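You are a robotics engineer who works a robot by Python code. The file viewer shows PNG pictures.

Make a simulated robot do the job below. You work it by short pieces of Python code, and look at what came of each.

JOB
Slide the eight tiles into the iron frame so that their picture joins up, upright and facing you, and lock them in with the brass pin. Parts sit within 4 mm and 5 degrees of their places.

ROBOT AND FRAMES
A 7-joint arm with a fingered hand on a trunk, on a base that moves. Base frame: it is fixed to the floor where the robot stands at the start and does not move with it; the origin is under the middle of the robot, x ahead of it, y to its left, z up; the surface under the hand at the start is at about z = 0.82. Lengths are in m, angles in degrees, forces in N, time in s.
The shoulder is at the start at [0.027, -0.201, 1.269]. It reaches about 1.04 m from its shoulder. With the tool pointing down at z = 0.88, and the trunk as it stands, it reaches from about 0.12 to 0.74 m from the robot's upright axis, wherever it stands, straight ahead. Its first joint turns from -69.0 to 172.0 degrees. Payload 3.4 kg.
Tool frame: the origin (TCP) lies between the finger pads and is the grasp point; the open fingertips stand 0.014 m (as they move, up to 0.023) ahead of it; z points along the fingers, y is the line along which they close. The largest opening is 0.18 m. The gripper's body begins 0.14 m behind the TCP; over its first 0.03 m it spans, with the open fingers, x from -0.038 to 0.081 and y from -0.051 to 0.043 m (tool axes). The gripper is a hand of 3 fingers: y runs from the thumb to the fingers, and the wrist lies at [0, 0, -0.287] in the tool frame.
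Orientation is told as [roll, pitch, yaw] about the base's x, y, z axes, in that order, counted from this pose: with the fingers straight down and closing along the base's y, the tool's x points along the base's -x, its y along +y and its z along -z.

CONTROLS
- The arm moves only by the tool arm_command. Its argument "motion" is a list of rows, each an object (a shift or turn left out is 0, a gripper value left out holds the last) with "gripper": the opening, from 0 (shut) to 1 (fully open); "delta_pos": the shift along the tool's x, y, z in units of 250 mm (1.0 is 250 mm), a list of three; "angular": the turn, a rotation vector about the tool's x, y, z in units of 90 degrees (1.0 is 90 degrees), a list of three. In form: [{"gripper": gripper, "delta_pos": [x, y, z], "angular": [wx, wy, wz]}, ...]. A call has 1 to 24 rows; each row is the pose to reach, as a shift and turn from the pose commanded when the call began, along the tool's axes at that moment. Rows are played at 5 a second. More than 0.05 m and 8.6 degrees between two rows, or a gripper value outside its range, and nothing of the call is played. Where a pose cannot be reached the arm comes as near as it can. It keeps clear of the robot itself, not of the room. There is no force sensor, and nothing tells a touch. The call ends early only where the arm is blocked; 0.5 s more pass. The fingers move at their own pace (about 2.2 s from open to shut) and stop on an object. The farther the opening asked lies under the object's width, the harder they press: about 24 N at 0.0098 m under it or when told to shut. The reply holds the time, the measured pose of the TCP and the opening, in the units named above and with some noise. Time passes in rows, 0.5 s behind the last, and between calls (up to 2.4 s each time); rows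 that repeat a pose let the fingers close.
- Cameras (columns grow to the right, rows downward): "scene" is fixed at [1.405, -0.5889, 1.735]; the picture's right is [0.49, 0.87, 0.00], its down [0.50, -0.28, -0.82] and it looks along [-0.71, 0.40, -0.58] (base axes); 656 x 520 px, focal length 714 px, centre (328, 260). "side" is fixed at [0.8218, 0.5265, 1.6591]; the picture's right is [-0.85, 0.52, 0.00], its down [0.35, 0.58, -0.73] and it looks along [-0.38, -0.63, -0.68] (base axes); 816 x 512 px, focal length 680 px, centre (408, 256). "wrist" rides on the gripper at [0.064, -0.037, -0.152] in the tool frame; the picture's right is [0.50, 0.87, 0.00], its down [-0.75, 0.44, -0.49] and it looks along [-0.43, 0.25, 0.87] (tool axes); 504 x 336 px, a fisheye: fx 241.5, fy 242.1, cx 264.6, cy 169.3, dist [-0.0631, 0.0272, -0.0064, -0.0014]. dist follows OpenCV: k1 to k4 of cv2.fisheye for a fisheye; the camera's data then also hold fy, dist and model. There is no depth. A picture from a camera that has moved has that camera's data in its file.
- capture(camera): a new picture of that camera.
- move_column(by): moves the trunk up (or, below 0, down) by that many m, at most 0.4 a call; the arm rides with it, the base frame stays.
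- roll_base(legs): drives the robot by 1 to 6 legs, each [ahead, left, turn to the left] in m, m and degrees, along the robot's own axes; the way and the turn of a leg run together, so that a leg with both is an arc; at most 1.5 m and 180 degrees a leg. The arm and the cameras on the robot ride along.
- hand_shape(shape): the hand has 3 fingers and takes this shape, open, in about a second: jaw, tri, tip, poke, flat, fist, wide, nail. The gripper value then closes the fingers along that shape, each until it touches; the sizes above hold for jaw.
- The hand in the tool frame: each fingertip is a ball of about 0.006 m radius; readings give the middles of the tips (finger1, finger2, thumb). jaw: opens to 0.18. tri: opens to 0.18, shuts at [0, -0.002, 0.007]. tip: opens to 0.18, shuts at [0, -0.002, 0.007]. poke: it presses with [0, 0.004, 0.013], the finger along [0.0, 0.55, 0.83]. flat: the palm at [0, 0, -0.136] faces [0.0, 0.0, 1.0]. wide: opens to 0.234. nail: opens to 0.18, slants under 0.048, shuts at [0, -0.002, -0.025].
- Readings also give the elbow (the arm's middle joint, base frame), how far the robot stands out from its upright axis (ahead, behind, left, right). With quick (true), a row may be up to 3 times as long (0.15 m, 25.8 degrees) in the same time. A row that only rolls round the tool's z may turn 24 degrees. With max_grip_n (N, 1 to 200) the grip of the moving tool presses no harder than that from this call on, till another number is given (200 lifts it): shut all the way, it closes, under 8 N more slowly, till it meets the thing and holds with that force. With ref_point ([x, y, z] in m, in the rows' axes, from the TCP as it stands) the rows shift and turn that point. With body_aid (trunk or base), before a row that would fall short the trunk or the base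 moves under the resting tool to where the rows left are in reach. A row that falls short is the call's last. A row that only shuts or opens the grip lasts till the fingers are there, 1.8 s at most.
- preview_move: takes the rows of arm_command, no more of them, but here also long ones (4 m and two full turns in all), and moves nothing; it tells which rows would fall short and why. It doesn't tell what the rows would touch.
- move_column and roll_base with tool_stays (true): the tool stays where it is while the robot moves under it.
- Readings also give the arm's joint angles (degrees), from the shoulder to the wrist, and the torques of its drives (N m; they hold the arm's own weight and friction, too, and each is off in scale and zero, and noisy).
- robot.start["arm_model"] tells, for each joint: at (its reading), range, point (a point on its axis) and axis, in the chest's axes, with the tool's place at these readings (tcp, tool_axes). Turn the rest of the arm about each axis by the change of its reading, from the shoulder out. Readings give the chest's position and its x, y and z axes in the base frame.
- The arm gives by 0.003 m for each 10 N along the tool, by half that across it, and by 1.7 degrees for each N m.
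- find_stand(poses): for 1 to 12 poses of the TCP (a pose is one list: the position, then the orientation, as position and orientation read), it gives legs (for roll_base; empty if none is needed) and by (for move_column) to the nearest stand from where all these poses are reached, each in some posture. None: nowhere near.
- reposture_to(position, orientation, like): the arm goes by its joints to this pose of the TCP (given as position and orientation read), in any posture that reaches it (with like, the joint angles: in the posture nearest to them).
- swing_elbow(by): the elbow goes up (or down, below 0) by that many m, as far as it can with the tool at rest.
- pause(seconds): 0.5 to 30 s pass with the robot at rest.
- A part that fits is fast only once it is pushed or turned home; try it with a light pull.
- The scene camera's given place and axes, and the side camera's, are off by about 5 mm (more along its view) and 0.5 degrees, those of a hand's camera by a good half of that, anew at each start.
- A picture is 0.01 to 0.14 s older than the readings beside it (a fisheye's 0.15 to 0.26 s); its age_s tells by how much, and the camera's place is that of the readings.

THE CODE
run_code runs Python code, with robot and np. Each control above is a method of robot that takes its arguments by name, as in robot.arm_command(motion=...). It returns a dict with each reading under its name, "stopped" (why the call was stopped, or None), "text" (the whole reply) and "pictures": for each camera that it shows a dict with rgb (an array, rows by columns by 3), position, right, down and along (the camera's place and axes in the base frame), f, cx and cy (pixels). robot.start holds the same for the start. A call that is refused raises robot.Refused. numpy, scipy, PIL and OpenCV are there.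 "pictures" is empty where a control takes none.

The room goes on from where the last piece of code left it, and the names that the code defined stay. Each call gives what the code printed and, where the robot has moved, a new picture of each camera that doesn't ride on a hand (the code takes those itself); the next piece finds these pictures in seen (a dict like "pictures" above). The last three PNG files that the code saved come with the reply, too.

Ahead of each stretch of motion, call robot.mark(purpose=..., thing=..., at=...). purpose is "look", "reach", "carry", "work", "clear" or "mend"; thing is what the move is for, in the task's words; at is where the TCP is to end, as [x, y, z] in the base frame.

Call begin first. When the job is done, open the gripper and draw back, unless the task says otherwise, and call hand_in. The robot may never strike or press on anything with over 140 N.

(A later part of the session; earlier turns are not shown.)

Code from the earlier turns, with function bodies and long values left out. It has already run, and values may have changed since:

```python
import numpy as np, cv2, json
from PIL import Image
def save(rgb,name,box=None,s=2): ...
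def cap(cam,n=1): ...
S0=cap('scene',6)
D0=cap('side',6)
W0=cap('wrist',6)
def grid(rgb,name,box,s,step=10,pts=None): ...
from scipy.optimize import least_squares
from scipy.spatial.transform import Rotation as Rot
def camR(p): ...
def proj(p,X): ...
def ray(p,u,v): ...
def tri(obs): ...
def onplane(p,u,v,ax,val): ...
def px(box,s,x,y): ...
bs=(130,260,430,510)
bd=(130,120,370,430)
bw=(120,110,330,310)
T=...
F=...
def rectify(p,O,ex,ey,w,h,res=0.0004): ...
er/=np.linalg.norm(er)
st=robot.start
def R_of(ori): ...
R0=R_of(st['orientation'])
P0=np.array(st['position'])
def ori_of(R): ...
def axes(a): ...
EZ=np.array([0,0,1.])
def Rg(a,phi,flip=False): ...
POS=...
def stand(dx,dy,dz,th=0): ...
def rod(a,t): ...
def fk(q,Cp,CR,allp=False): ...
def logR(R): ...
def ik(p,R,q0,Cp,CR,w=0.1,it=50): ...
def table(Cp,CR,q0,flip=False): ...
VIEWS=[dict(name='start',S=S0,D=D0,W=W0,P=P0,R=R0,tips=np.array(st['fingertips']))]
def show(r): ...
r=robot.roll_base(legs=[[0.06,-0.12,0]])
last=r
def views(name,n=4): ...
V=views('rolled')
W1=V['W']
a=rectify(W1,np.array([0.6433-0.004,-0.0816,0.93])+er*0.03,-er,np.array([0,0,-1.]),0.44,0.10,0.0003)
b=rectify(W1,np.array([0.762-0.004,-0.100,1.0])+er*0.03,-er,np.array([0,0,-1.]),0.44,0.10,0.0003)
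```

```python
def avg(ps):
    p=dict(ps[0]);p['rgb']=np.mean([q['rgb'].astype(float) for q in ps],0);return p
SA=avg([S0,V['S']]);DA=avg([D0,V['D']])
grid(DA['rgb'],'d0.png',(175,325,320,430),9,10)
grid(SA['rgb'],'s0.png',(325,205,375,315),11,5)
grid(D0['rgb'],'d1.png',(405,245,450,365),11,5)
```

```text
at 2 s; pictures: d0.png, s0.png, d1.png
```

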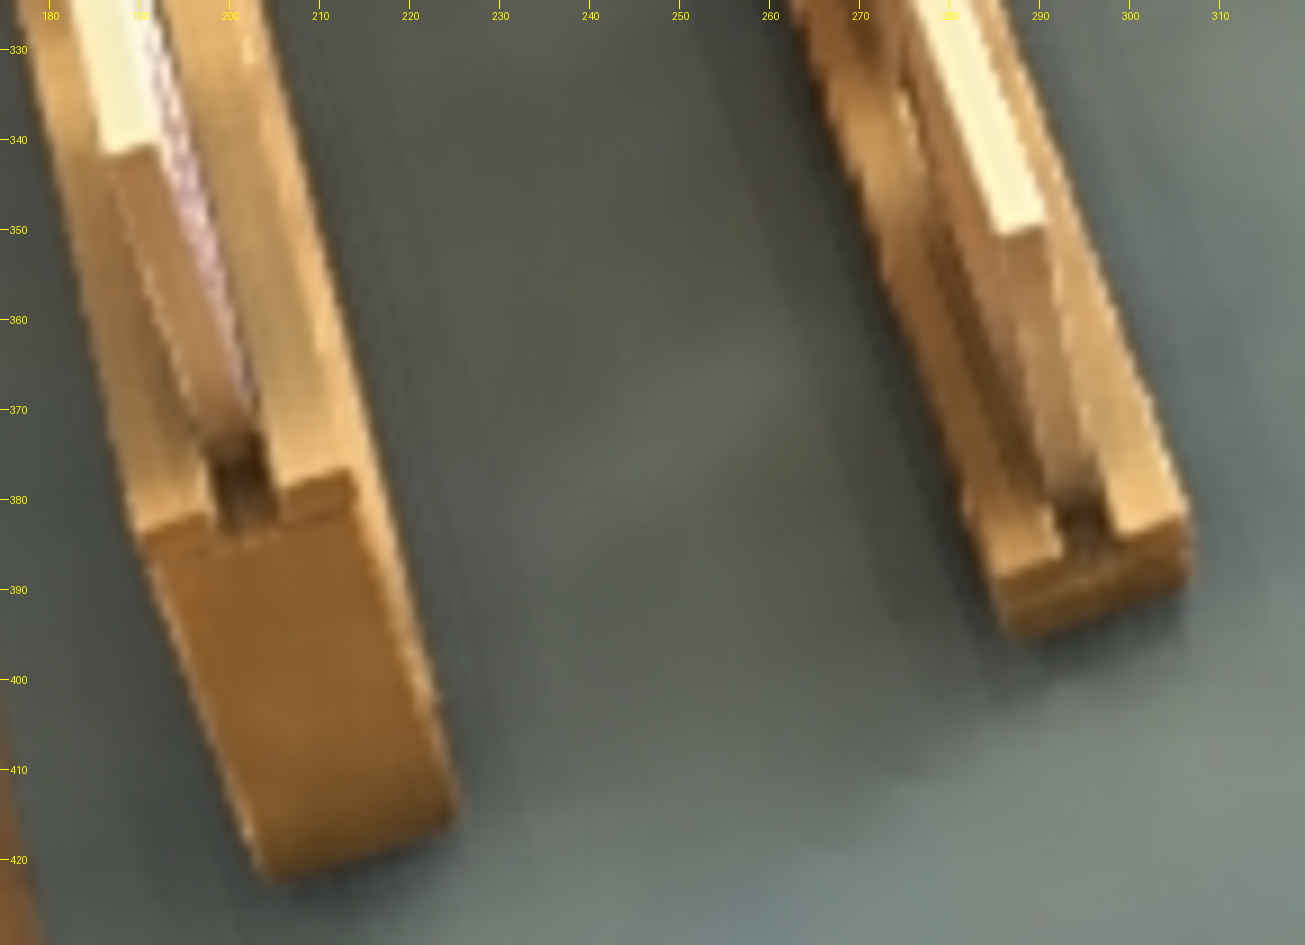

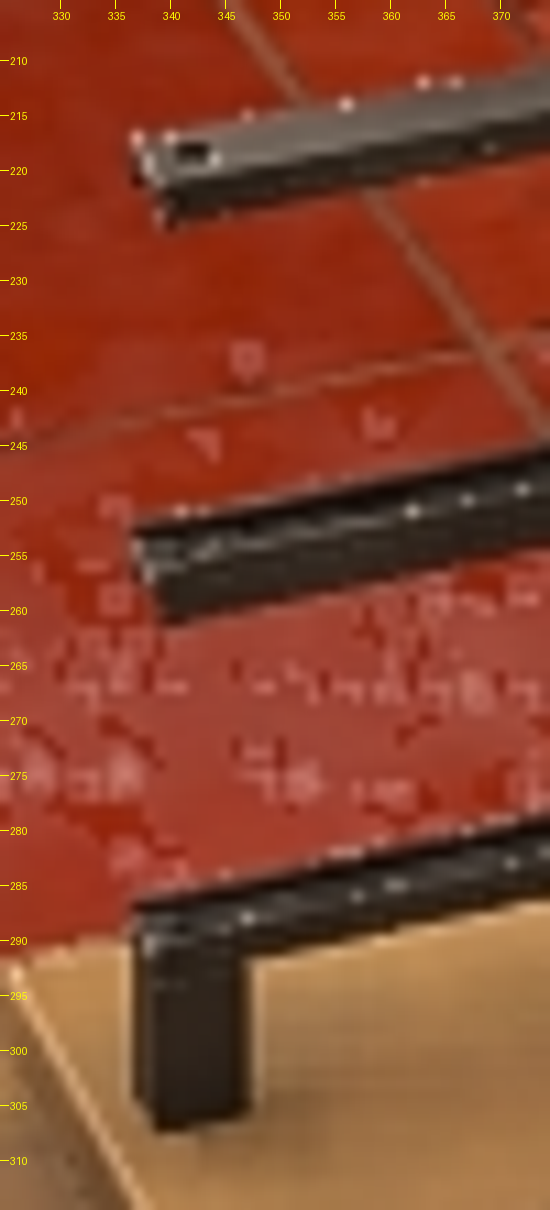

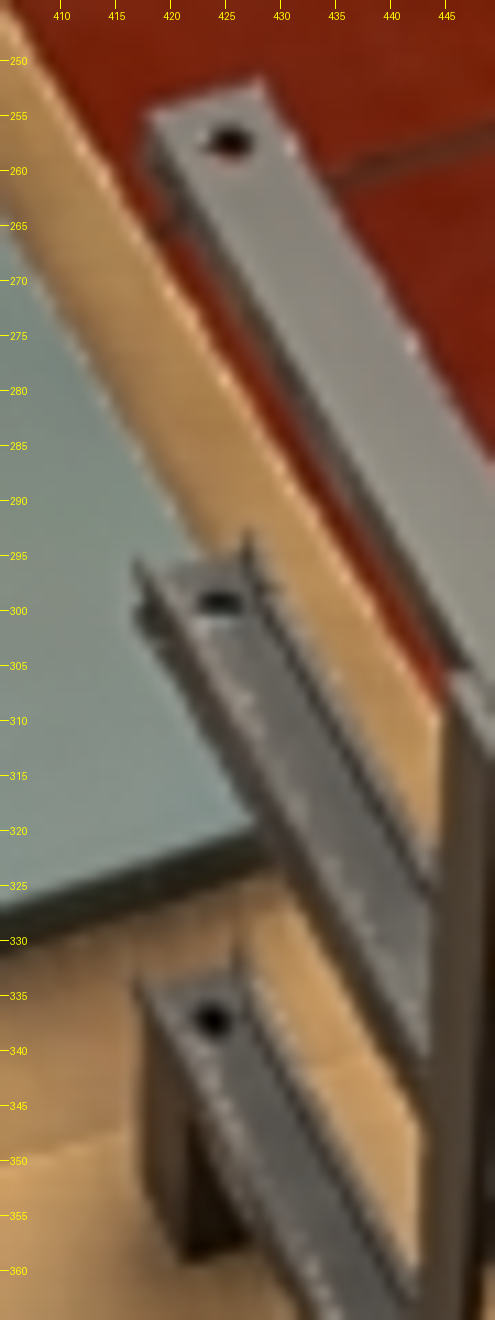

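```python
from scipy.ndimage import map_coordinates, gaussian_filter
from PIL import ImageDraw
def adj(p,d):
    q=dict(p);Rc=camR(p);U,_,Vt=np.linalg.svd(Rc);Rc=U@Vt
    q['position']=p['position']+Rc.T@np.array(d[:3])*1e-3
    Rn=Rot.from_rotvec(np.radians(d[3:6])).as_matrix()@Rc
    q['right'],q['down'],q['along']=Rn
    return q
def lin(p):
    if 'lin' not in p: p['lin']=(np.asarray(p['rgb'],float)/255.)**1.0
    return p['lin']
def find_edge(p,uv,n,rad=2.0,minc=0.03):
    s=np.arange(-rad-1.5,rad+1.51,0.25);img=lin(p);t=np.array([-n[1],n[0]])
    prof=0
    for o in (-0.7,0,0.7):
        xy=uv[None]+s[:,None]*n+o*t
        prof=prof+np.stack([map_coordinates(img[...,c],[xy[:,1],xy[:,0]],order=1,mode='nearest') for c in range(3)],1)/3
    g=np.linalg.norm(prof[4:]-prof[:-4],axis=1);sc=s[2:-2]
    m=(np.abs(sc)<=rad);loc=np.r_[False,(g[1:-1]>=g[:-2])&(g[1:-1]>=g[2:]),False]&m
    if not loc.any(): return None
    sco=np.where(loc,g*np.exp(-0.5*(sc/rad)**2),-1);i=sco.argmax()
    if g[i]<minc: return None
    a=i
    while a>0 and g[a-1]<=g[a] and g[a-1]>0.5*g[i]: a-=1
    b=i
    while b<len(g)-1 and g[b+1]<=g[b] and g[b+1]>0.5*g[i]: b+=1
    w=g[a:b+1]-0.5*g[i]
    return (sc[a:b+1]*w).sum()/w.sum()
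class Fit:
    def __init__(s,par,sig,camf,edgef,ptf=None):
        s.par=dict(par);s.par0=dict(par);s.sig=sig;s.camf=camf;s.edgef=edgef;s.ptf=ptf
    def measure(s,rad,step=2.5):
        C=s.camf(s.par);s.obs=[]
        for k,(c,A,B,t0,t1) in enumerate(s.edgef(s.par)):
            e=proj(C[c],[A+(B-A)*t0,A+(B-A)*t1]);n=int(np.clip(np.linalg.norm(e[1]-e[0])/step,2,24))
            ts=np.linspace(t0,t1,n);X=A+(B-A)*ts[:,None];uv=proj(C[c],X);d=proj(C[c],X+(B-A)*1e-3)-uv
            d/=np.linalg.norm(d,axis=1)[:,None];nn=np.c_[-d[:,1],d[:,0]];o=[]
            H,Wd=C[c]['rgb'].shape[:2]
            for t,u,m in zip(ts,uv,nn):
                if not(2<u[0]<Wd-3 and 2<u[1]<H-3): continue
                f=find_edge(C[c],u,m,rad)
                if f is not None:o.append(np.r_[t,u+f*m,m])
            s.obs.append(np.array(o).reshape(-1,5))
    def res(s,par,split=False):
        C=s.camf(par);r=[]
        for (c,A,B,t0,t1),o in zip(s.edgef(par),s.obs):
            if len(o)==0: r.append(np.zeros(0));continue
            uv=proj(C[c],A+(B-A)*o[:,:1]);e=((uv-o[:,1:3])*o[:,3:5]).sum(1)
            r.append(e if split else e/0.25*min(1,np.sqrt(4/len(o))))
        if s.ptf:
            for c,X,u,sg in s.ptf(par):
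                e=proj(C[c],X)[0]-u;r.append(e if split else e/sg)
        return r if split else np.concatenate(r)
    def solve(s):
        keys=list(s.sig);sg=np.array([s.sig[k] for k in keys]);x0=np.array([s.par0[k] for k in keys])
        def f(z):
            par=dict(s.par);par.update(zip(keys,x0+z*sg));e=s.res(par)
            return np.r_[np.sign(e)*np.sqrt(2*(np.sqrt(1+e**2)-1)),z]
        z=(np.array([s.par[k] for k in keys])-x0)/sg
        o=least_squares(f,z,method='lm',diff_step=None,max_nfev=12*(len(z)+1))
        s.par.update(zip(keys,x0+o.x*sg));s.sd=dict(zip(keys,np.sqrt(np.diag(np.linalg.inv(o.jac.T@o.jac)))*sg));s.cost=o.cost
    def run(s,rads=(3,2,1.2)):
        for r in rads: s.measure(r);s.solve()
        return s
    def draw(s,c,name,box,sc):
        C=s.camf(s.par);im=Image.fromarray(np.clip(C[c]['rgb'],0,255).astype(np.uint8)).crop(box);im=im.resize((int(im.width*sc),int(im.height*sc)),Image.BICUBIC);d=ImageDraw.Draw(im)
        T=lambda uv:(np.atleast_2d(uv)-box[:2]+.5)*sc
        for (cc,A,B,t0,t1),o in zip(s.edgef(s.par),s.obs):
            if cc!=c: continue
            d.line([tuple(x) for x in T(proj(C[c],A+(B-A)*np.linspace(t0,t1,10)[:,None]))],fill=(0,255,0))
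            for x,y in T(o[:,1:3]): d.ellipse([x-1,y-1,x+1,y+1],fill=(255,0,255))
        if s.ptf:
            for cc,X,u,sg in s.ptf(s.par):
                if cc==c:
                    x,y=T(proj(C[c],X))[0];d.ellipse([x-2,y-2,x+2,y+2],fill=(0,255,255))
        im.save(name)
    def report(s,keys=None):
        print(' '.join('%s=%.2f(%.2f)'%(k,s.par[k],s.sd[k]) for k in (keys or s.sig)),'cost',round(s.cost,1))
def frameT(x0,y0,a):
    ex,ey=axes(a);O=np.array([x0,y0,0.])*1e-3
    return lambda x,y,z:O+(ex*x+ey*y+EZ*z)*1e-3
# first a point bundle for the cameras
def cams(par):
    g=lambda n:[par[n+str(i)] for i in range(6)]
    C={'S':adj(SA,g('S')),'D':adj(DA,g('D'))}
    for k,p in WV.items(): C[k]=adj(p,g('H'))
    return C
WV={'W0':W0,'W1':W1}
for p in (SA,DA,W0,W1): lin(p)
par={};sig={}
for n,(a,b) in {'S':(5,.5),'D':(5,.5),'H':(3,.3)}.items():
    for i in range(6): par[n+str(i)]=0.;sig[n+str(i)]=(a*(1.5 if i==2 else 0.8)) if i<3 else b*0.8
b0=(0,0,504,336)
PT={k:[('S',px(bs,4,*a)),('D',px(bd,4,*b))]+([('W0',px(bw,6,*c))] if c else []) for k,(a,b,c) in T.items() if k in('pin top','holder top')}
PT['pin top']+=[('W0',px(b0,2.8,563,243)),('W1',px(b0,2.8,947,276))]
PT['holder top']+=[('W0',px(b0,2.8,622,203)),('W1',px(b0,2.8,876,221))]
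PT['mat1']=[('S',px(bs,4,793,362)),('D',px(bd,4,857,908)),('W0',px(b0,2.8,888,526)),('W1',px(b0,2.8,1041,535))]
PT['mat2']=[('S',px(bs,4,2,317)),('D',px(bd,4,943,318)),('W0',px(b0,2.8,657,46)),('W1',px(b0,2.8,880,68))]
PT['mat3']=[('S',px(bs,4,683,165)),('W0',px(b0,2.8,1037,380))]
PT['mat4']=[('S',(585.5,396.5)),('W0',px(b0,2.8,933,817)),('W1',px(b0,2.8,1029,806))]
PT['mat5']=[('D',px(bd,4,68,538)),('W1',px(b0,2.8,507,528))]
for k,v in F.items(): PT[k]=[('S',v[0]),('D',v[1])]
PT['base corner']+=[('W0',px(b0,2.8,984,513)),('W1',px(b0,2.8,1116,514))]
for k,(a,b,c) in T.items():
    if k[0] in 'nf': PT[k]=[('S',px(bs,4,*a)),('D',px(bd,4,*b))]+([('W0',px(bw,6,*c))] if c else [])
keys=list(sig)
def fb(z):
    p=dict(zip(keys,z*np.array([sig[k] for k in keys])));C=cams(p);r=[]
    for k,o in PT.items():
        X,_=tri([(C[c],*u) for c,u in o])
        r+=[(proj(C[c],X)[0]-u)/0.6 for c,u in o]
    return np.r_[np.concatenate(r),z]
o=least_squares(fb,np.zeros(18));par.update(zip(keys,o.x*np.array([sig[k] for k in keys])))
print({k:round(v,2) for k,v in par.items()},o.cost)
C=cams(par)
for k,o_ in PT.items(): print(k,*tri([(C[c],*u) for c,u in o_]))
```

```text
{'S0': np.float64(0.29), 'S1': np.float64(2.44), 'S2': np.float64(-3.62), 'S3': np.float64(0.26), 'S4': np.float64(0.18), 'S5': np.float64(-0.39), 'D0': np.float64(2.31), 'D1': np.float64(0.26), 'D2': np.float64(-2.73), 'D3': np.float64(0.17), 'D4': np.float64(-0.2), 'D5': np.float64(-0.64), 'H0': np.float64(-0.17), 'H1': np.float64(-0.13), 'H2': np.float64(-1.65), 'H3': np.float64(0.07), 'H4': np.float64(-0.28), 'H5': np.float64(-0.16)} 31.40938652995944
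pin top [ 0.4162 -0.389   1.0155] [array([ 0. , -0.2]), array([-0.2,  0.3]), array([-0.5, -0.1]), array([ 0.4, -0.1])]
holder top [ 0.4166 -0.3895  0.884 ] [array([ 0.1, -0.5]), array([-0. ,  0.3]), array([-0.2, -0.6]), array([-0.4,  0.4])]
mat1 [ 0.544  -0.1133  0.8236] [array([-0.1,  0.1]), array([0.3, 0. ]), array([-0.1,  0.6]), array([-0. , -0.4])]
mat2 [ 0.3287 -0.4251  0.8231] [array([0. , 0.1]), array([ 0.6, -0.2]), array([-0.2,  0.4]), array([-0.3, -0. ])]
mat3 [ 0.3859 -0.0878  0.822 ] [array([ 0.3, -0.3]), array([-0.4, -0.3])]
mat4 [0.8659 0.218  0.8214] [array([-0. , -0.2]), array([0.2, 0.1]), array([-0.3, -0.1])]
mat5 [ 0.7466 -0.4942  0.8265] [array([-0.2, -0.1]), array([ 0.2, -0.1])]
top hole [ 0.4492 -0.0281  1.0359] [array([-0.1, -0.1]), array([-0.1,  0.2])]
top end back [ 0.4546 -0.0382  1.0355] [array([-0.1, -0.1]), array([-0.1,  0.1])]
top end front [ 0.4404 -0.0344  1.0358] [array([-0.3, -0.4]), array([-0.3,  0.6])]
mid end front tip [ 0.4411 -0.0346  0.9573] [array([-0.2, -0.2]), array([-0.1,  0.3])]
mid end back tip [ 0.4551 -0.0381  0.9582] [array([0.4, 0.5]), array([ 0.3, -0.7])]
bot end front tip [ 0.4415 -0.0348  0.8747] [array([-0.2, -0.2]), array([-0.1,  0.3])]
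bot end back tip [ 0.4551 -0.0377  0.8765] [array([0.4, 0.4]), array([ 0.3, -0.6])]
post top back far [0.5139 0.2827 1.0331] [array([0., 0.]), array([ 0., -0.])]
post top front far [0.501  0.2852 1.0337] [array([0.1, 0.1]), array([ 0.1, -0.1])]
base corner [ 0.4932 -0.0559  0.8264] [array([-1.1,  0.7]), array([0. , 0.8]), array([-0.5, -0.6]), array([1.1, 1.2])]
strut foot [0.4802 0.0734 0.8309] [array([-0., -0.]), array([-0. ,  0.1])]
strut top [0.4793 0.0741 1.0353] [array([-0., -0.]), array([-0. ,  0.1])]
leg foot [ 0.4581 -0.021   0.8313] [array([-0.2, -0.2]), array([-0.1,  0.3])]
mat corner [ 0.5446 -0.1132  0.8241] [array([0., 0.]), array([ 0., -0.])]
n1 L [ 0.5811 -0.4449  0.9129] [array([-0. , -0.2]), array([-0.2,  0.2]), array([-0. , -0.1])]
n1 R [ 0.5948 -0.3714  0.913 ] [array([0.1, 0.2]), array([ 0.5, -0.1]), array([-0.3,  0.2])]
n2 L [ 0.5978 -0.3487  0.9135] [array([ 0.1, -0.1]), array([-0.6, -0.3]), array([ 0.5, -0.4])]
n2 R [ 0.611  -0.2752  0.9126] [array([0. , 0.1]), array([-0. , -0.1]), array([ 0.1, -0. ])]
n3 L [ 0.614  -0.2523  0.9137] [array([-0.1,  0.4]), array([-0.5, -0.5]), array([ 0.8, -0.1])]
n3 R [ 0.6264 -0.1779  0.9124] [array([0.2, 0.1]), array([ 0.6, -0. ]), array([-0.4,  0.2])]
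n4 L [ 0.6304 -0.1558  0.9141] [array([0.5, 0. ]), array([-0.5, -0.6]), array([ 0.2, -0.5])]
n4 R [ 0.6428 -0.0822  0.9127] [array([0. , 0.1]), array([0.6, 0. ]), array([-0.3,  0.2])]
f1 L [ 0.7005 -0.4646  0.9875] [array([-0.1, -0.1]), array([-0.1,  0.1])]
f1 R [ 0.7134 -0.3909  0.987 ] [array([0., 0.]), array([ 0., -0.])]
f2 L [ 0.7173 -0.368   0.9882] [array([ 0.1, -0. ]), array([-0.2, -0.2]), array([ 0.2, -0.1])]
f2 R [ 0.73   -0.2952  0.9869] [array([-0.5,  0.4]), array([-0. , -0.1]), array([0.4, 0.3])]
f3 L [ 0.7334 -0.2715  0.9883] [array([-0.1, -0.2]), array([-0.3,  0. ]), array([ 0.1, -0.1])]
f3 R [ 0.7458 -0.1974  0.9871] [array([ 0.4, -0.2]), array([0.6, 0.2]), array([-0.6,  0.1])]
f4 L [ 0.7495 -0.1763  0.988 ] [array([0. , 0.2]), array([-0.2, -0.3]), array([ 0.3, -0.1])]
f4 R [ 0.7628 -0.1019  0.9882] [array([-0.1, -0.1]), array([-0. ,  0.1])]
at 2 s; pictures: none, as the robot has not moved
```

```python
CAMSIG=dict(sig);CAM0={k:0. for k in sig}
mp=dict(par)
def add(k,v,s): mp[k]=float(v);sig[k]=s
add('S',75.5,2);add('T',8,1)
add('nx',581.1,10);add('ny',-444.9,10);add('na',9.6,2);add('nz',913,10)
add('fx',700.5,10);add('fy',-464.6,10);add('fa',9.6,2);add('fz',987.6,10)
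for r_ in 'nf':
    for i in range(4): add(f'{r_}{i+1}y',97.8*i,2 if i else 0.01);add(f'{r_}{i+1}x',0,0.4)
add('Fx',447.7,10);add('Fy',-36.3,10);add('Fa',10.6,2);add('hw',6.7,1);add('zt',1035.5,10);add('ztl',1027.5,10);add('zmh',957.6,10);add('zml',944,10);add('zbh',875,10);add('zbl',866,10)
add('L2',325.8,5);add('hy',8.3,2);add('zmf',952,5);add('zbf',870,5);add('zB',830,5)
add('px',416.3,10);add('py',-389.2,10);add('pz',1015.5,10);add('hz',884,10);add('mz',823,10)
for k,v in {'m1':(544,-113.3),'m2':(328.7,-425.1),'m3':(385.9,-87.8),'m4':(865.9,218),'m5':(746.6,-494.2),'m6':(606,262)}.items(): add(k+'x',v[0],10);add(k+'y',v[1],10)
def tileT(p,n):
    r_=n[0];f=frameT(p[r_+'x'],p[r_+'y'],p[r_+'a'])
    return lambda x,y,z:f(p[n+'x']+x*p['T']/2,p[n+'y']+y*p['S'],p[r_+'z']-(1-z)*p['S'])
NAMES=['n1','n2','n3','n4','f1','f2','f3','f4']
def e_static(p):
    E=[]
    for n in NAMES:
        t=tileT(p,n);near=n[0]=='n'
        E+=[('S',t(-1,0,1),t(-1,1,1),.08,.92),('S',t(1,0,1),t(1,1,1),.08,.92),('S',t(1,1,1),t(1,1,0),.08,.3 if near else .6),('S',t(-1,0,1),t(-1,0,0),.08,.3 if near else .6)]
        E+=[('D',t(-1,0,1),t(-1,1,1),.08,.92)]*near+[('D',t(1,0,1),t(1,1,1),.08,.92),('D',t(-1,1,1),t(1,1,1),.35,.65),('D',t(-1,0,1),t(1,0,1),.35,.65)]
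        for w,hid in (('W0',('f1','f4')),('W1',('f2','f3'))):
            if n in hid: continue
            E+=[(w,t(1,0,1),t(1,1,1),.12,.88)]
            cy=(C[w]['position']-t(0,0,0))@axes(p['na'])[1]*1e3
            E+=[(w,t(1 if cy<0 else -1,0,1),t(1 if cy<0 else -1,0,0),.12,.5),(w,t(1 if cy>75 else -1,1,1),t(1 if cy>75 else -1,1,0),.12,.5)]
    f=frameT(p['Fx'],p['Fy'],p['Fa']);h=p['hw']
    for c in 'SD':
        for hi,lo in (('zt','ztl'),('zmh','zml'),('zbh','zbl')):
            segs={'S':[(25,85),(125,300)],'D':[(25,70),(165,225)]}[c]
            if hi=='zt' and c=='S': segs=[(15,90),(240,300)]
            if hi=='zt' and c=='D': segs=[(15,90),(220,300)]
            for a,b in segs:
                E+=[(c,f(-h,a,p[hi]),f(-h,b,p[hi]),0,1),(c,f(h,a,p[lo]),f(h,b,p[lo]),0,1)]
                if hi=='zt':E+=[(c,f(h,a,p[hi]),f(h,b,p[hi]),0,1)]
    L=p['L2']
    E+=[('S',f(h,L,p['zt']),f(h,L,p['zB']),.05,.95),('D',f(-h,L,p['zt']),f(-h,L,p['zB']),.05,.5),('D',f(-h,L,p['zt']),f(h,L,p['zt']),.25,.75),('D',f(h,L,p['zt']),f(h,L,p['zB']),.05,.5)]
    E+=[('D',f(-h,0,p['zt']),f(h,0,p['zt']),.25,.75),('S',f(-h,0,p['zbl']),f(-h,0,p['zB']),.1,.85)]
    m=lambda k:np.array([p[k+'x'],p[k+'y'],p['mz']])*1e-3
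    E+=[('S',m('m1'),m('m3'),.1,.9),('S',m('m2'),m('m5'),.03,.95),('S',m('m1'),m('m6'),.35,.95),('S',m('m6'),m('m4'),.05,.95),('S',m('m2'),m('m3'),.15,.9)]
    E+=[('D',m('m2'),m('m5'),.03,.2),('D',m('m2'),m('m5'),.35,.55),('D',m('m2'),m('m3'),.05,.8),('D',m('m1'),m('m6'),.05,.6),('D',m('m5'),m('m4'),.05,.65),('D',m('m1'),m('m3'),.1,.7)]
    E+=[('W0',m('m2'),m('m3'),.05,.95),('W0',m('m1'),m('m3'),.1,.9),('W0',m('m2'),m('m5'),.03,.55),('W0',m('m1'),m('m6'),.05,.7),('W0',m('m6'),m('m4'),.15,.9)]
    E+=[('W1',m('m2'),m('m3'),.05,.4),('W1',m('m1'),m('m3'),.1,.7),('W1',m('m2'),m('m5'),.03,.5),('W1',m('m2'),m('m5'),.7,.95),('W1',m('m1'),m('m6'),.05,.35)]
    return E
def blob(p,u,v,r=3,dark=True):
    g=np.asarray(p['rgb'],float).mean(2);u0,v0=int(round(u)),int(round(v));print(np.round(g[v0-r:v0+r+1,u0-r:u0+r+1]).astype(int),u0,v0)
def p_static(p):
    f=frameT(p['Fx'],p['Fy'],p['Fa']);o=[]
    o+=[('S',f(0,p['hy'],p['zt']),np.array([342.0,218.2]),.3),('D',f(0,p['hy'],p['zt']),np.array([425.3,257.4]),.2),('D',f(0,p['hy'],p['zmf']),np.array([424.3,299.2]),.2),('D',f(0,p['hy'],p['zbf']),np.array([423.7,337.2]),.2)]
    for k,z in (('pin top','pz'),('holder top','hz')):
        o+=[(c,np.array([p['px'],p['py'],p[z]])*1e-3,np.array(u),.6) for c,u in PT[k]]
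    return o
blob(D0,425.3,257.4);blob(D0,424.3,299.2);blob(D0,423.7,337.2)
FT=Fit(mp,sig,cams,e_static,p_static);FT.par0.update(CAM0)
FT.run((2.5,1.5,1.0));FT.report()
FT.draw('S','s0.png',(120,170,600,520),2.8);FT.draw('D','d0.png',(130,170,570,512),3);FT.draw('W1','w0.png',(160,10,420,320),4)
```

```text
[[119 130 132 127 129 130 131]
 [128 129 130 130 126 129 131]
 [127 131 103  85  86 117 130]
 [132 141  66  20  22  60 116]
 [128 100  56  26  21  57 119]
 [134 130 125  98  88 109 132]
 [133 135 135 134 134 132 131]] 425 257
[[115 113 107 100  95  93  67]
 [104 106 103  98  95  97  75]
 [110 110  96  81  83  93  88]
 [127 111  54  23  24  48  86]
 [119 106  70  51  49  50  83]
 [102 133 152 132 127 103  96]
 [ 76 128 147 118 112  97  93]] 424 299
[[ 92  95  89  89  93  84  96]
 [ 93  97  90  92  97  94  82]
 [ 98  85  54  46  72  92  70]
 [103  66  19   2  32  71  63]
 [ 98  87  40  11  34  79  81]
 [111 120  95  64  70  89  86]
 [ 92 119 135 110  92  88  87]] 424 337
S0=1.92(2.04) S1=4.13(2.05) S2=-9.93(2.08) S3=0.10(0.07) S4=0.21(0.07) S5=-0.32(0.05) D0=3.85(2.01) D1=3.76(1.84) D2=-5.13(2.08) D3=-0.05(0.04) D4=-0.14(0.06) D5=-0.26(0.06) H0=-1.13(1.70) H1=-2.81(1.68) H2=-0.99(1.79) H3=0.39(0.07) H4=-0.44(0.08) H5=0.16(0.05) S=75.63(0.12) T=8.12(0.09) nx=582.69(1.78) ny=-445.55(1.68) na=9.26(0.11) nz=912.39(1.68) fx=702.74(1.78) fy=-464.98(1.68) fa=9.26(0.11) fz=986.56(1.68) n1y=-0.00(0.01) n1x=-0.11(0.29) n2y=98.37(0.21) n2x=-0.03(0.23) n3y=196.67(0.26) n3x=0.06(0.22) n4y=295.09(0.34) n4x=0.08(0.29) f1y=-0.00(0.01) f1x=-0.07(0.31) f2y=98.51(0.17) f2x=-0.00(0.23) f3y=196.67(0.23) f3x=-0.05(0.23) f4y=294.89(0.33) f4x=0.13(0.31) Fx=447.77(1.79) Fy=-34.98(1.74) Fa=10.44(0.07) hw=7.22(0.06) zt=1037.51(1.70) ztl=1028.77(1.71) zmh=956.93(1.72) zml=946.78(1.72) zbh=875.63(1.74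) zbl=868.65(1.74) L2=327.31(0.43) hy=8.63(0.39) zmf=956.33(1.75) zbf=873.46(1.78) zB=830.01(5.00) px=416.18(1.78) py=-390.18(1.72) pz=1015.56(1.89) hz=884.36(1.95) mz=823.49(1.71) m1x=544.31(1.81) m1y=-113.46(1.73) m2x=328.61(1.81) m2y=-426.64(1.71) m3x=384.11(1.83) m3y=-88.02(1.77) m4x=866.08(2.06) m4y=224.89(1.90) m5x=749.62(1.84) m5y=-495.59(1.71) m6x=606.68(1.95) m6y=266.67(1.93) cost 193.6
at 2 s; pictures: s0.png, d0.png, w0.png
```

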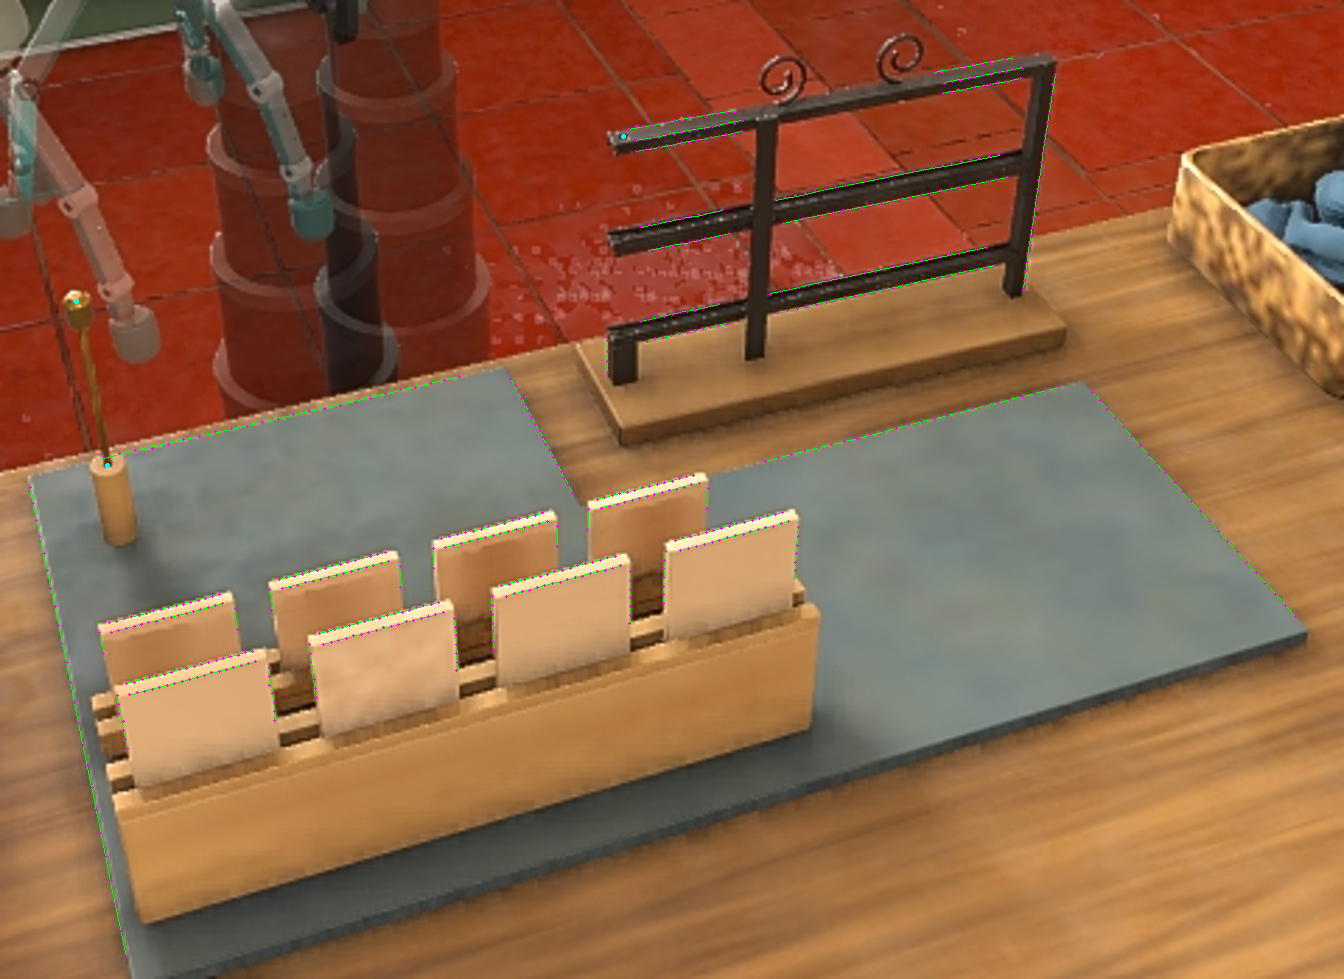

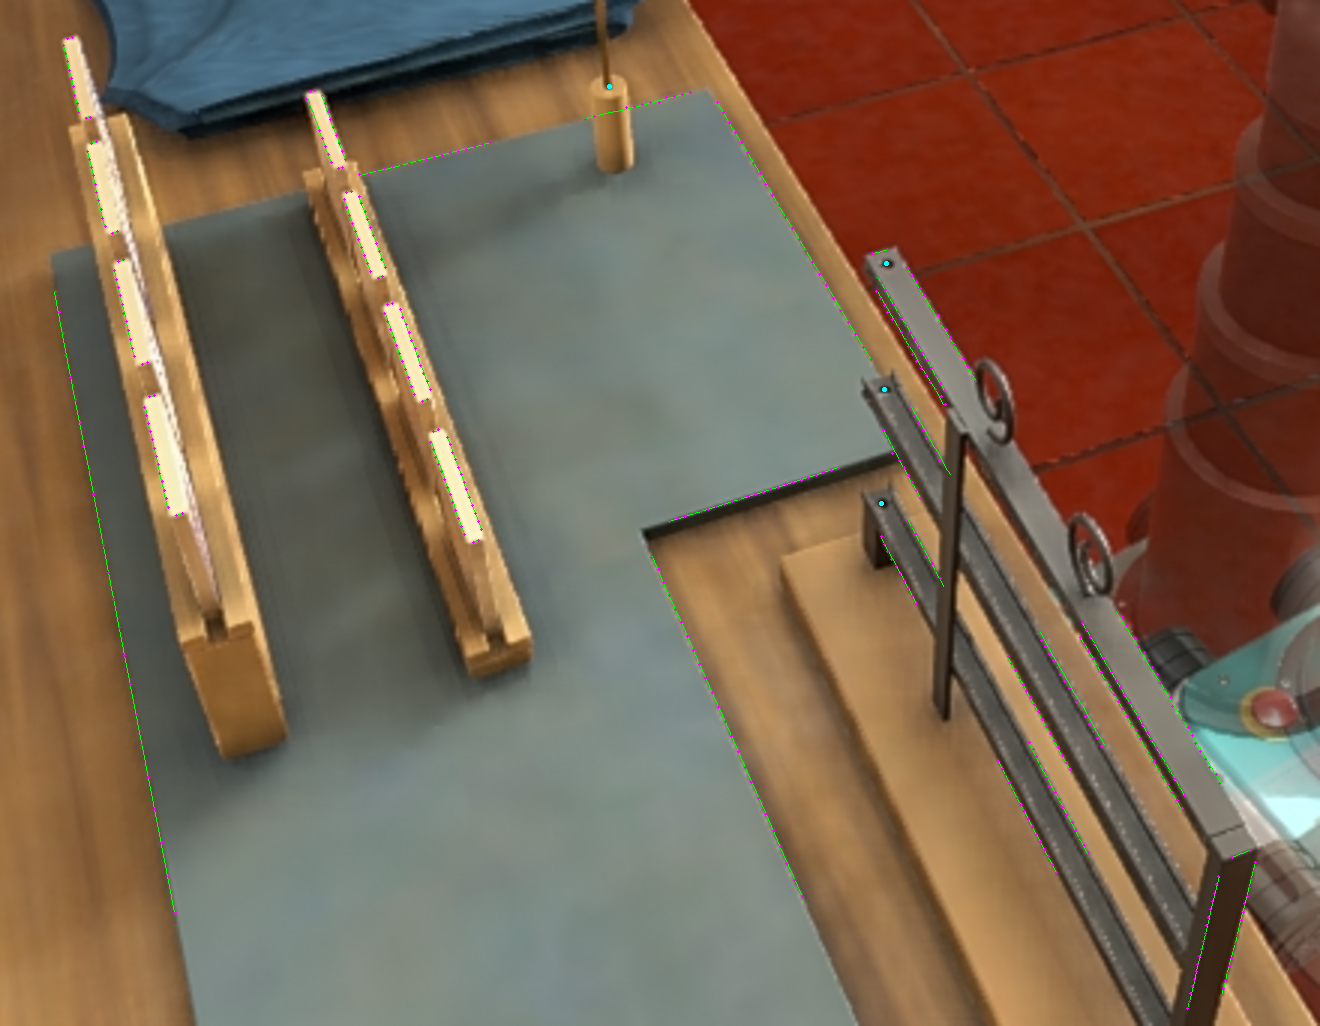

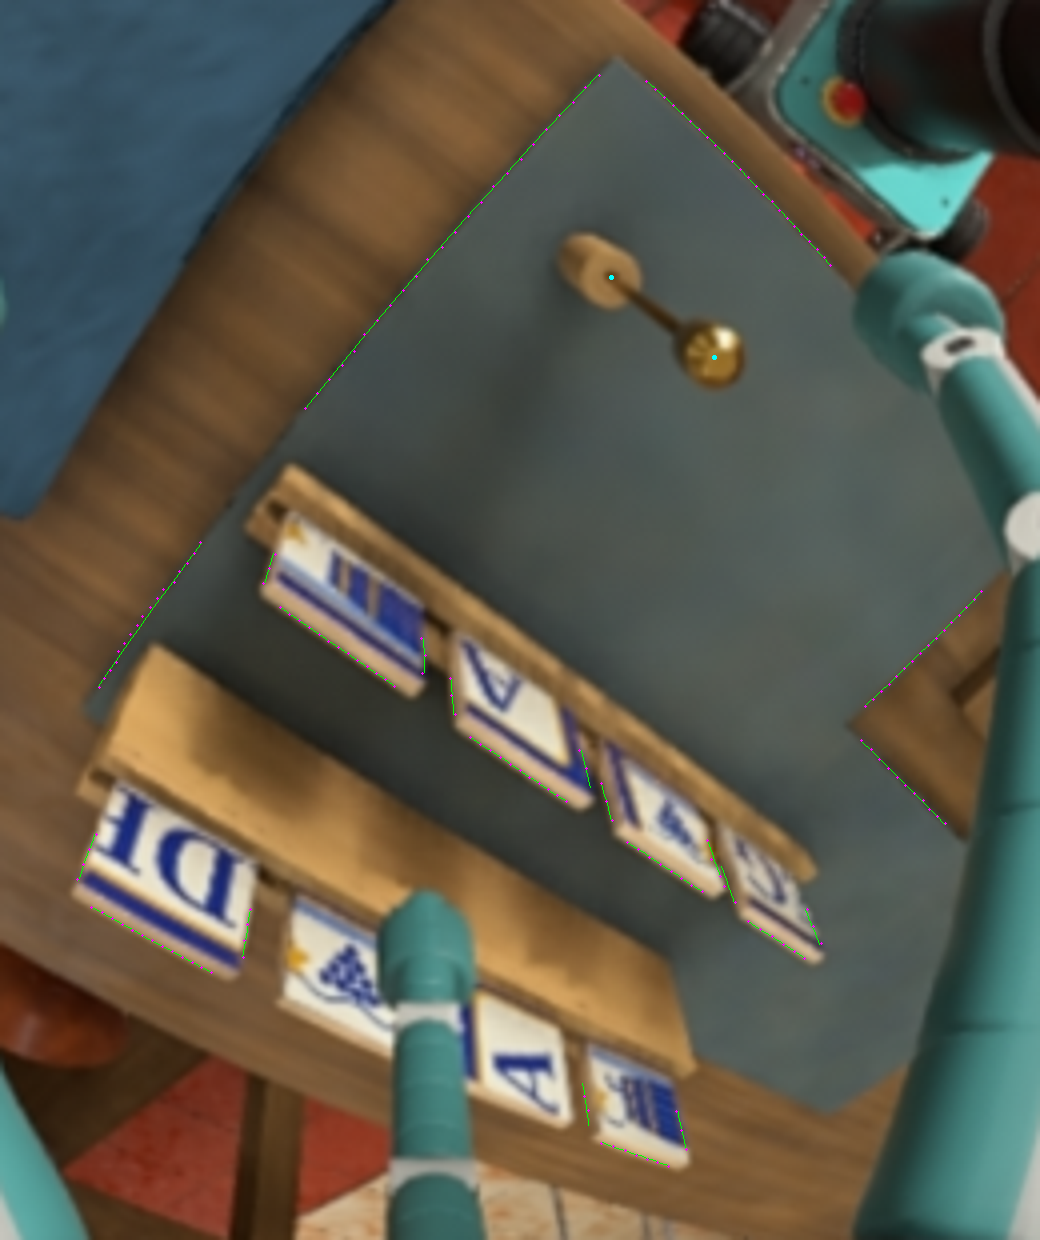

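```python
C=cams(FT.par);p=FT.par;f=frameT(p['Fx'],p['Fy'],p['Fa'])
exF,eyF=axes(p['Fa'])
def strip(cam,z,ys,along='x',r=20,res=0.1):
    s=np.arange(-r,r,res)
    X=np.array([[f(a,y,z) if along=='x' else f(0,y,z+a) for a in s] for y in ys])
    uv=proj(cam,X.reshape(-1,3)).reshape(len(ys),len(s),2).astype(np.float32)
    return s,cv2.remap(np.asarray(cam['rgb'],np.float32),uv[...,0],uv[...,1],cv2.INTER_CUBIC)
def plotstrips(items,name):
    W=400;im=Image.new('RGB',(W*len(items),900),(255,255,255));d=ImageDraw.Draw(im)
    for k,(s,a,rng) in enumerate(items):
        im.paste(Image.fromarray(np.clip(a,0,255).astype(np.uint8)).resize((W,600)),(k*W,0))
        pr=a[rng].mean(0)
        for c,col in enumerate([(255,0,0),(0,160,0),(0,0,255)]):
            d.line([(k*W+i*W/len(s),880-pr[i,c]*1.3) for i in range(len(s))],fill=col)
        for t in range(-20,21,2):
            x=k*W+(t-s[0])/(s[-1]-s[0])*W;d.line([(x,600),(x,880)],fill=(220,220,220) if t else (0,0,0));
            if t%4==0:d.text((x-4,884),str(t),fill=(0,0,0))
    im.save(name)
Dc=adj(D0,[p['D%d'%i] for i in range(6)])
ys=np.arange(-10,300,0.5)
plotstrips([(*strip(Dc,z,ys),(ys>150)&(ys<225)) for z in (1037.5,955,873)],'d0.png')
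plotstrips([(*strip(C['S'],z,ys,'z'),(ys>20)&(ys<85)) for z in (1033,952,872)],'s0.png')
for c in (Dc,C['S']):
    d=c['position']-f(0,0,0);print(d@exF,d@eyF,d[2])
```

```text
0.2647789235859735 0.6272348108154074 1.6598203744293567
1.0522890374535252 -0.37288688565499506 1.7373613577476261
at 2 s; pictures: d0.png, s0.png
```

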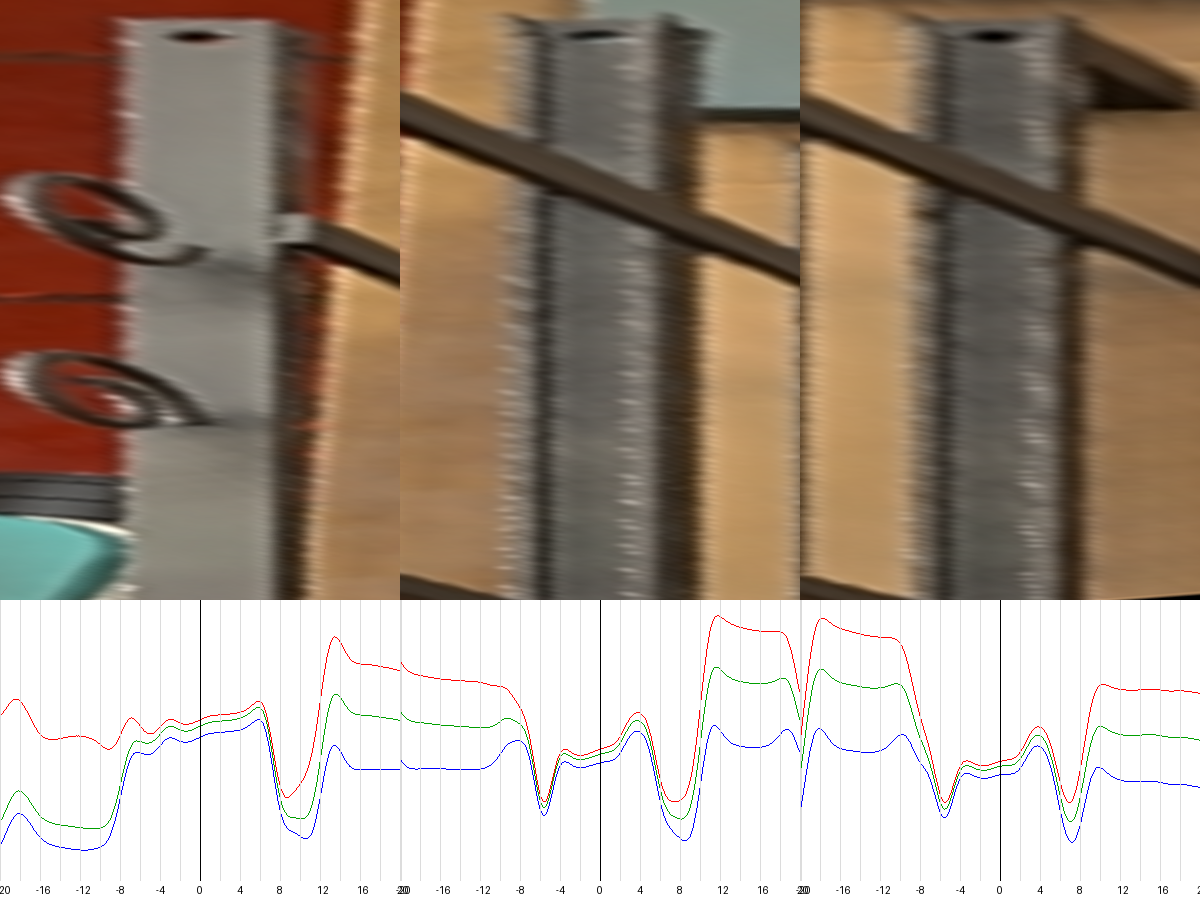

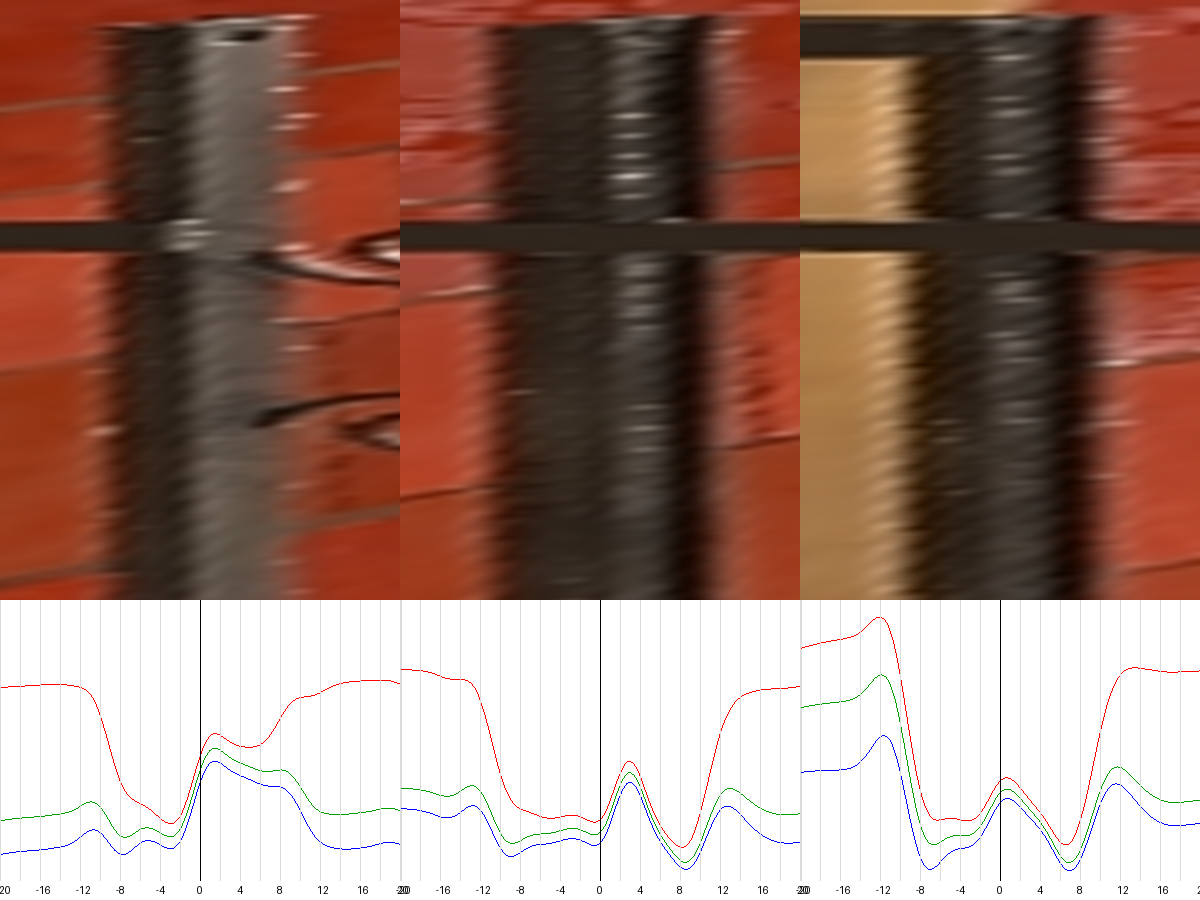

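```python
from scipy.interpolate import CubicSpline, PchipInterpolator
def orth(R):
    U,_,Vt=np.linalg.svd(R);return U@Vt
tl=np.radians(29.48)
CAM_T=np.array([0.0640,-0.0370,-0.1520])
CAM_R=np.array([[0.5,0.8660254,0],[-0.8660254*np.cos(tl),0.5*np.cos(tl),-np.sin(tl)],[-0.8660254*np.sin(tl),0.5*np.sin(tl),np.cos(tl)]])
def tool_from_cam(pw):
    R=orth(camR(pw)).T@CAM_R;return pw['position']-R@CAM_T,R
for pw,P,R in ((W0,P0,R0),(W1,np.array(last['position']),R_of(last['orientation']))):
    a,b=tool_from_cam(pw);print(a,ori_of(b),'reading',P,ori_of(R))
CMD=list(tool_from_cam(W1));GRIP=[1.0]
def rows_of(poses,grips=None):
    P,R=CMD;rows=[]
    for i,(p_,R_) in enumerate(poses):
        row={'delta_pos':[float(x) for x in R.T@(p_-P)/0.25],'angular':[float(x) for x in logR(R.T@R_)/(np.pi/2)]}
        if grips is not None and grips[i] is not None: row['gripper']=float(grips[i])
        rows.append(row)
    return rows
def path(way,vmax=0.035,wmax=7.0,nmin=3,ease=1.0):
    # way: list of (P,R); smooth curve through them from the commanded pose, eased at both ends
    way=[tuple(CMD)]+list(way);Ps=np.array([w[0] for w in way]);Rb=way[0][1]
    rv=np.array([logR(w[1]@Rb.T) for w in way])
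    d=np.maximum(np.maximum(np.linalg.norm(np.diff(Ps,axis=0),axis=1)/vmax,np.degrees(np.linalg.norm(np.diff(rv,axis=0),axis=1))/wmax),1e-6)
    s=np.r_[0,np.cumsum(d)];exA,eyA=axes(9.8);B=np.array([exA,eyA,EZ])
    cs=PchipInterpolator(s,np.c_[Ps@B.T,rv]);u=np.linspace(0,s[-1],600);Y=cs(u)
    dd=np.maximum(np.linalg.norm(np.diff(Y[:,:3],axis=0),axis=1)/vmax,np.degrees(np.linalg.norm(np.diff(Y[:,3:],axis=0),axis=1))/wmax)+1e-9
    L=np.r_[0,np.cumsum(dd)];n=max(nmin,int(np.ceil(L[-1]+3*ease)))
    t=(np.arange(n)+0.5);v=np.minimum(1,np.minimum(t/(2.5*ease+1e-9),(n-t)/(3.5*ease+1e-9)));c=np.cumsum(v)/v.sum()*L[-1]
    Y=cs(np.interp(c,L,u))
    return [(y[:3]@B,Rot.from_rotvec(y[3:]).as_matrix()@Rb) for y in Y]
LOG=[]
def go(poses,grips=None,quiet=False,**kw):
    global last
    if grips is not None and np.isscalar(grips): grips=[grips]*len(poses)
    for i in range(0,len(poses),24):
        ps=poses[i:i+24];g=None if grips is None else grips[i:i+24]
        r=robot.arm_command(motion=rows_of(ps,g),**kw);last=r
        CMD[0],CMD[1]=ps[-1][0].copy(),ps[-1][1].copy()
        if g is not None and g[-1] is not None: GRIP[0]=g[-1]
        LOG.append((CMD[0].copy(),CMD[1].copy(),np.array(r['position']),R_of(r['orientation']),r))
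        if not quiet: show(r);print('  off cmd mm',(np.array(r['position'])-CMD[0])*1e3,'deg',np.degrees(logR(R_of(r['orientation'])@CMD[1].T)))
        if r['stopped']: print('STOPPED',r['text']);raise RuntimeError('stopped')
    return r
p=FT.par
def slot(n,a,b,dx=-3.3,up=0,back=0):
    p=FT.par;r_=n[0];return frameT(p[r_+'x'],p[r_+'y'],p[r_+'a'])(dx,p[n+'y']+a-back,p[r_+'z']-b+up)
RP=Rg(p['na'],45,True)
pre=slot('n2',13,24,up=65,back=10);print(pre)
ps=path([(pre,RP)]);print(len(ps))
r=robot.preview_move(motion=rows_of(ps,[0.2]*len(ps)));print(r['text'])
```

```text
[ 0.4184 -0.3165  1.0912] [ 0.0121 -0.0017 -0.1255] reading [ 0.4182 -0.3181  1.0915] [ 0.1  0.  -0.1]
[ 0.4761 -0.4411  1.0915] [ 0.2727  0.0673 -0.2569] reading [ 0.4753 -0.4405  1.0895] [ 0.2  0.2 -0.3]
[ 0.5957 -0.345   0.9534]
16
every row is in reach
fingertips at the last pose, as now bent (base frame): [[0.538, -0.389, 0.89], [0.557, -0.272, 1.007], [0.69, -0.354, 0.949]]
at 2 s; pictures: scene, side
```

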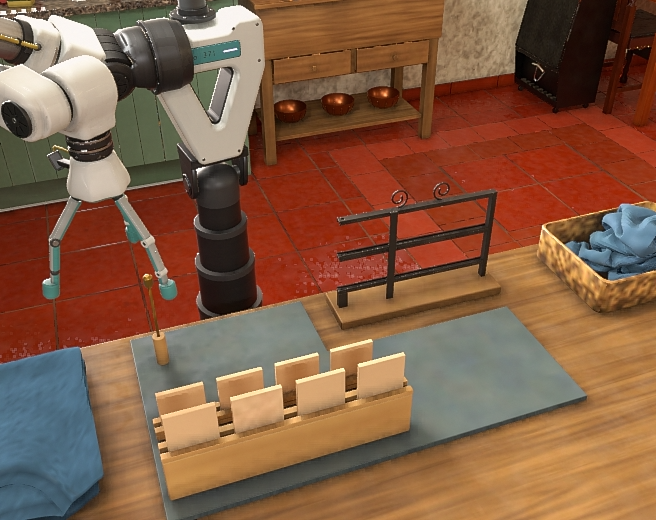

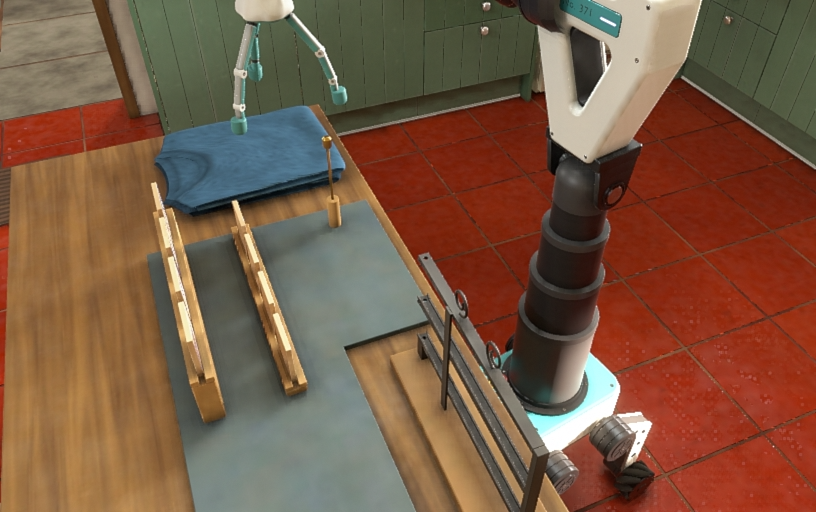

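```python
FD=[np.array([np.cos(a),np.sin(a),0]) for a in np.radians([30,150,270])]
def hand_spheres(g):
    r=0.007+0.089*g;S=[]
    for d in FD:
        pts=[(0.035,-0.14),(0.035+(r-0.035)*0.6+0.012,-0.07),(r,-0.022),(r,-0.008)]
        for (r0,z0),(r1,z1) in zip(pts[:-1],pts[1:]):
            for t in np.linspace(0,1,6,endpoint=False): S.append([*(d*(r0+(r1-r0)*t)+EZ*(z0+(z1-z0)*t)),0.009 if z0<-0.1 else 0.007,0])
        for z in (-0.002,0.005): S.append([*(d*(r+0.0055)+EZ*z),0.0115,0])
    for z,rr in ((-0.165,0.05),(-0.195,0.045),(-0.23,0.04),(-0.287,0.07)): S.append([0,0,z,rr,1])
    S.append([0.07,-0.04,-0.165,0.024,2])
    return np.array(S)
PRESENT=set(NAMES);PIN_IN_HOLDER=[True]
def obstacles():
    p=FT.par;O={}
    def box(n,x0,y0,a,lo,hi):
        ex,ey=axes(a);O[n]=(np.array([x0,y0,0])*1e-3,np.array([ex,ey,EZ]),np.array(lo)*1e-3,np.array(hi)*1e-3)
    for r_ in 'nf': box('rack '+r_,p[r_+'x'],p[r_+'y'],p[r_+'a'],(-17.5,-8,800),(17.5,380,p[r_+'z']-p['S']+10.5))
    for n in PRESENT: r_=n[0];box(n,p[r_+'x'],p[r_+'y'],p[r_+'a'],(-4,p[n+'y'],p[r_+'z']-p['S']),(4,p[n+'y']+p['S'],p[r_+'z']))
    for n,lo,hi in (('top rail',p['zt']-8.8,p['zt']),('mid rail',p['zt']-90.7,p['zt']-78.2),('low rail',p['zt']-208,p['zt']-160)): box(n,p['Fx'],p['Fy'],p['Fa'],(-8.5,0,lo),(8.5,327,hi))
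    box('scrolls',p['Fx'],p['Fy'],p['Fa'],(-4,100,p['zt']),(4,220,p['zt']+40));box('strut',p['Fx'],p['Fy'],p['Fa'],(7,98,830),(12,116,p['zt']))
    box('holder',p['px'],p['py'],0,(-11,-11,800),(11,11,p['hz']))
    if PIN_IN_HOLDER[0]: box('pin',p['px'],p['py'],0,(-8,-8,800),(8,8,p['pz']))
    box('table',0,0,0,(250,-900,700),(1200,900,p['mz']))
    return O
def clear(poses,grips,extra=None,lim=0.03):
    O=obstacles();g=GRIP[0];best={}
    if np.isscalar(grips): grips=[grips]*len(poses)
    prev=tuple(CMD)
    for i,((P,R),gt) in enumerate(zip(poses,grips)):
        for t in (1/3,2/3,1):
            Pp=prev[0]+(P-prev[0])*t;Rr=Rot.from_rotvec(logR(R@prev[1].T)*t).as_matrix()@prev[1]
            if gt is not None: g+=np.clip(gt-g,-0.09/3,0.09/3)
            S=hand_spheres(g)
            if extra is not None: S=np.vstack([S,np.c_[extra,np.zeros(len(extra)),np.full(len(extra),3)]])
            X=Pp+S[:,:3]@Rr.T
            for n,(o,B,lo,hi) in O.items():
                Y=(X-o)@B.T;q=np.maximum(lo-Y,Y-hi);d=np.linalg.norm(np.maximum(q,0),axis=1)+np.minimum(q.max(1),0)-S[:,3]
                for part in set(S[:,4]):
                    m=d[S[:,4]==part].min();k=(n,['finger','body','camera','held'][int(part)])
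                    if m<best.get(k,(lim,))[0]: best[k]=(m,i)
        prev=(P,R)
    print('rows',len(poses),'clearance:',{k:(round(v[0]*1e3,1),v[1]) for k,v in best.items()})
ps=path([(np.array([0.555,-0.385,1.06]),Rot.from_rotvec(logR(RP@CMD[1].T)*0.62).as_matrix()@CMD[1]),(pre,RP)])
clear(ps,0.18,lim=0.06)
```

```text
rows 16 clearance: {('pin', 'finger'): (np.float64(51.5), 4), ('n2', 'finger'): (np.float64(15.0), 15), ('n1', 'finger'): (np.float64(15.4), 15)}
at 2 s; pictures: none, as the robot has not moved
```

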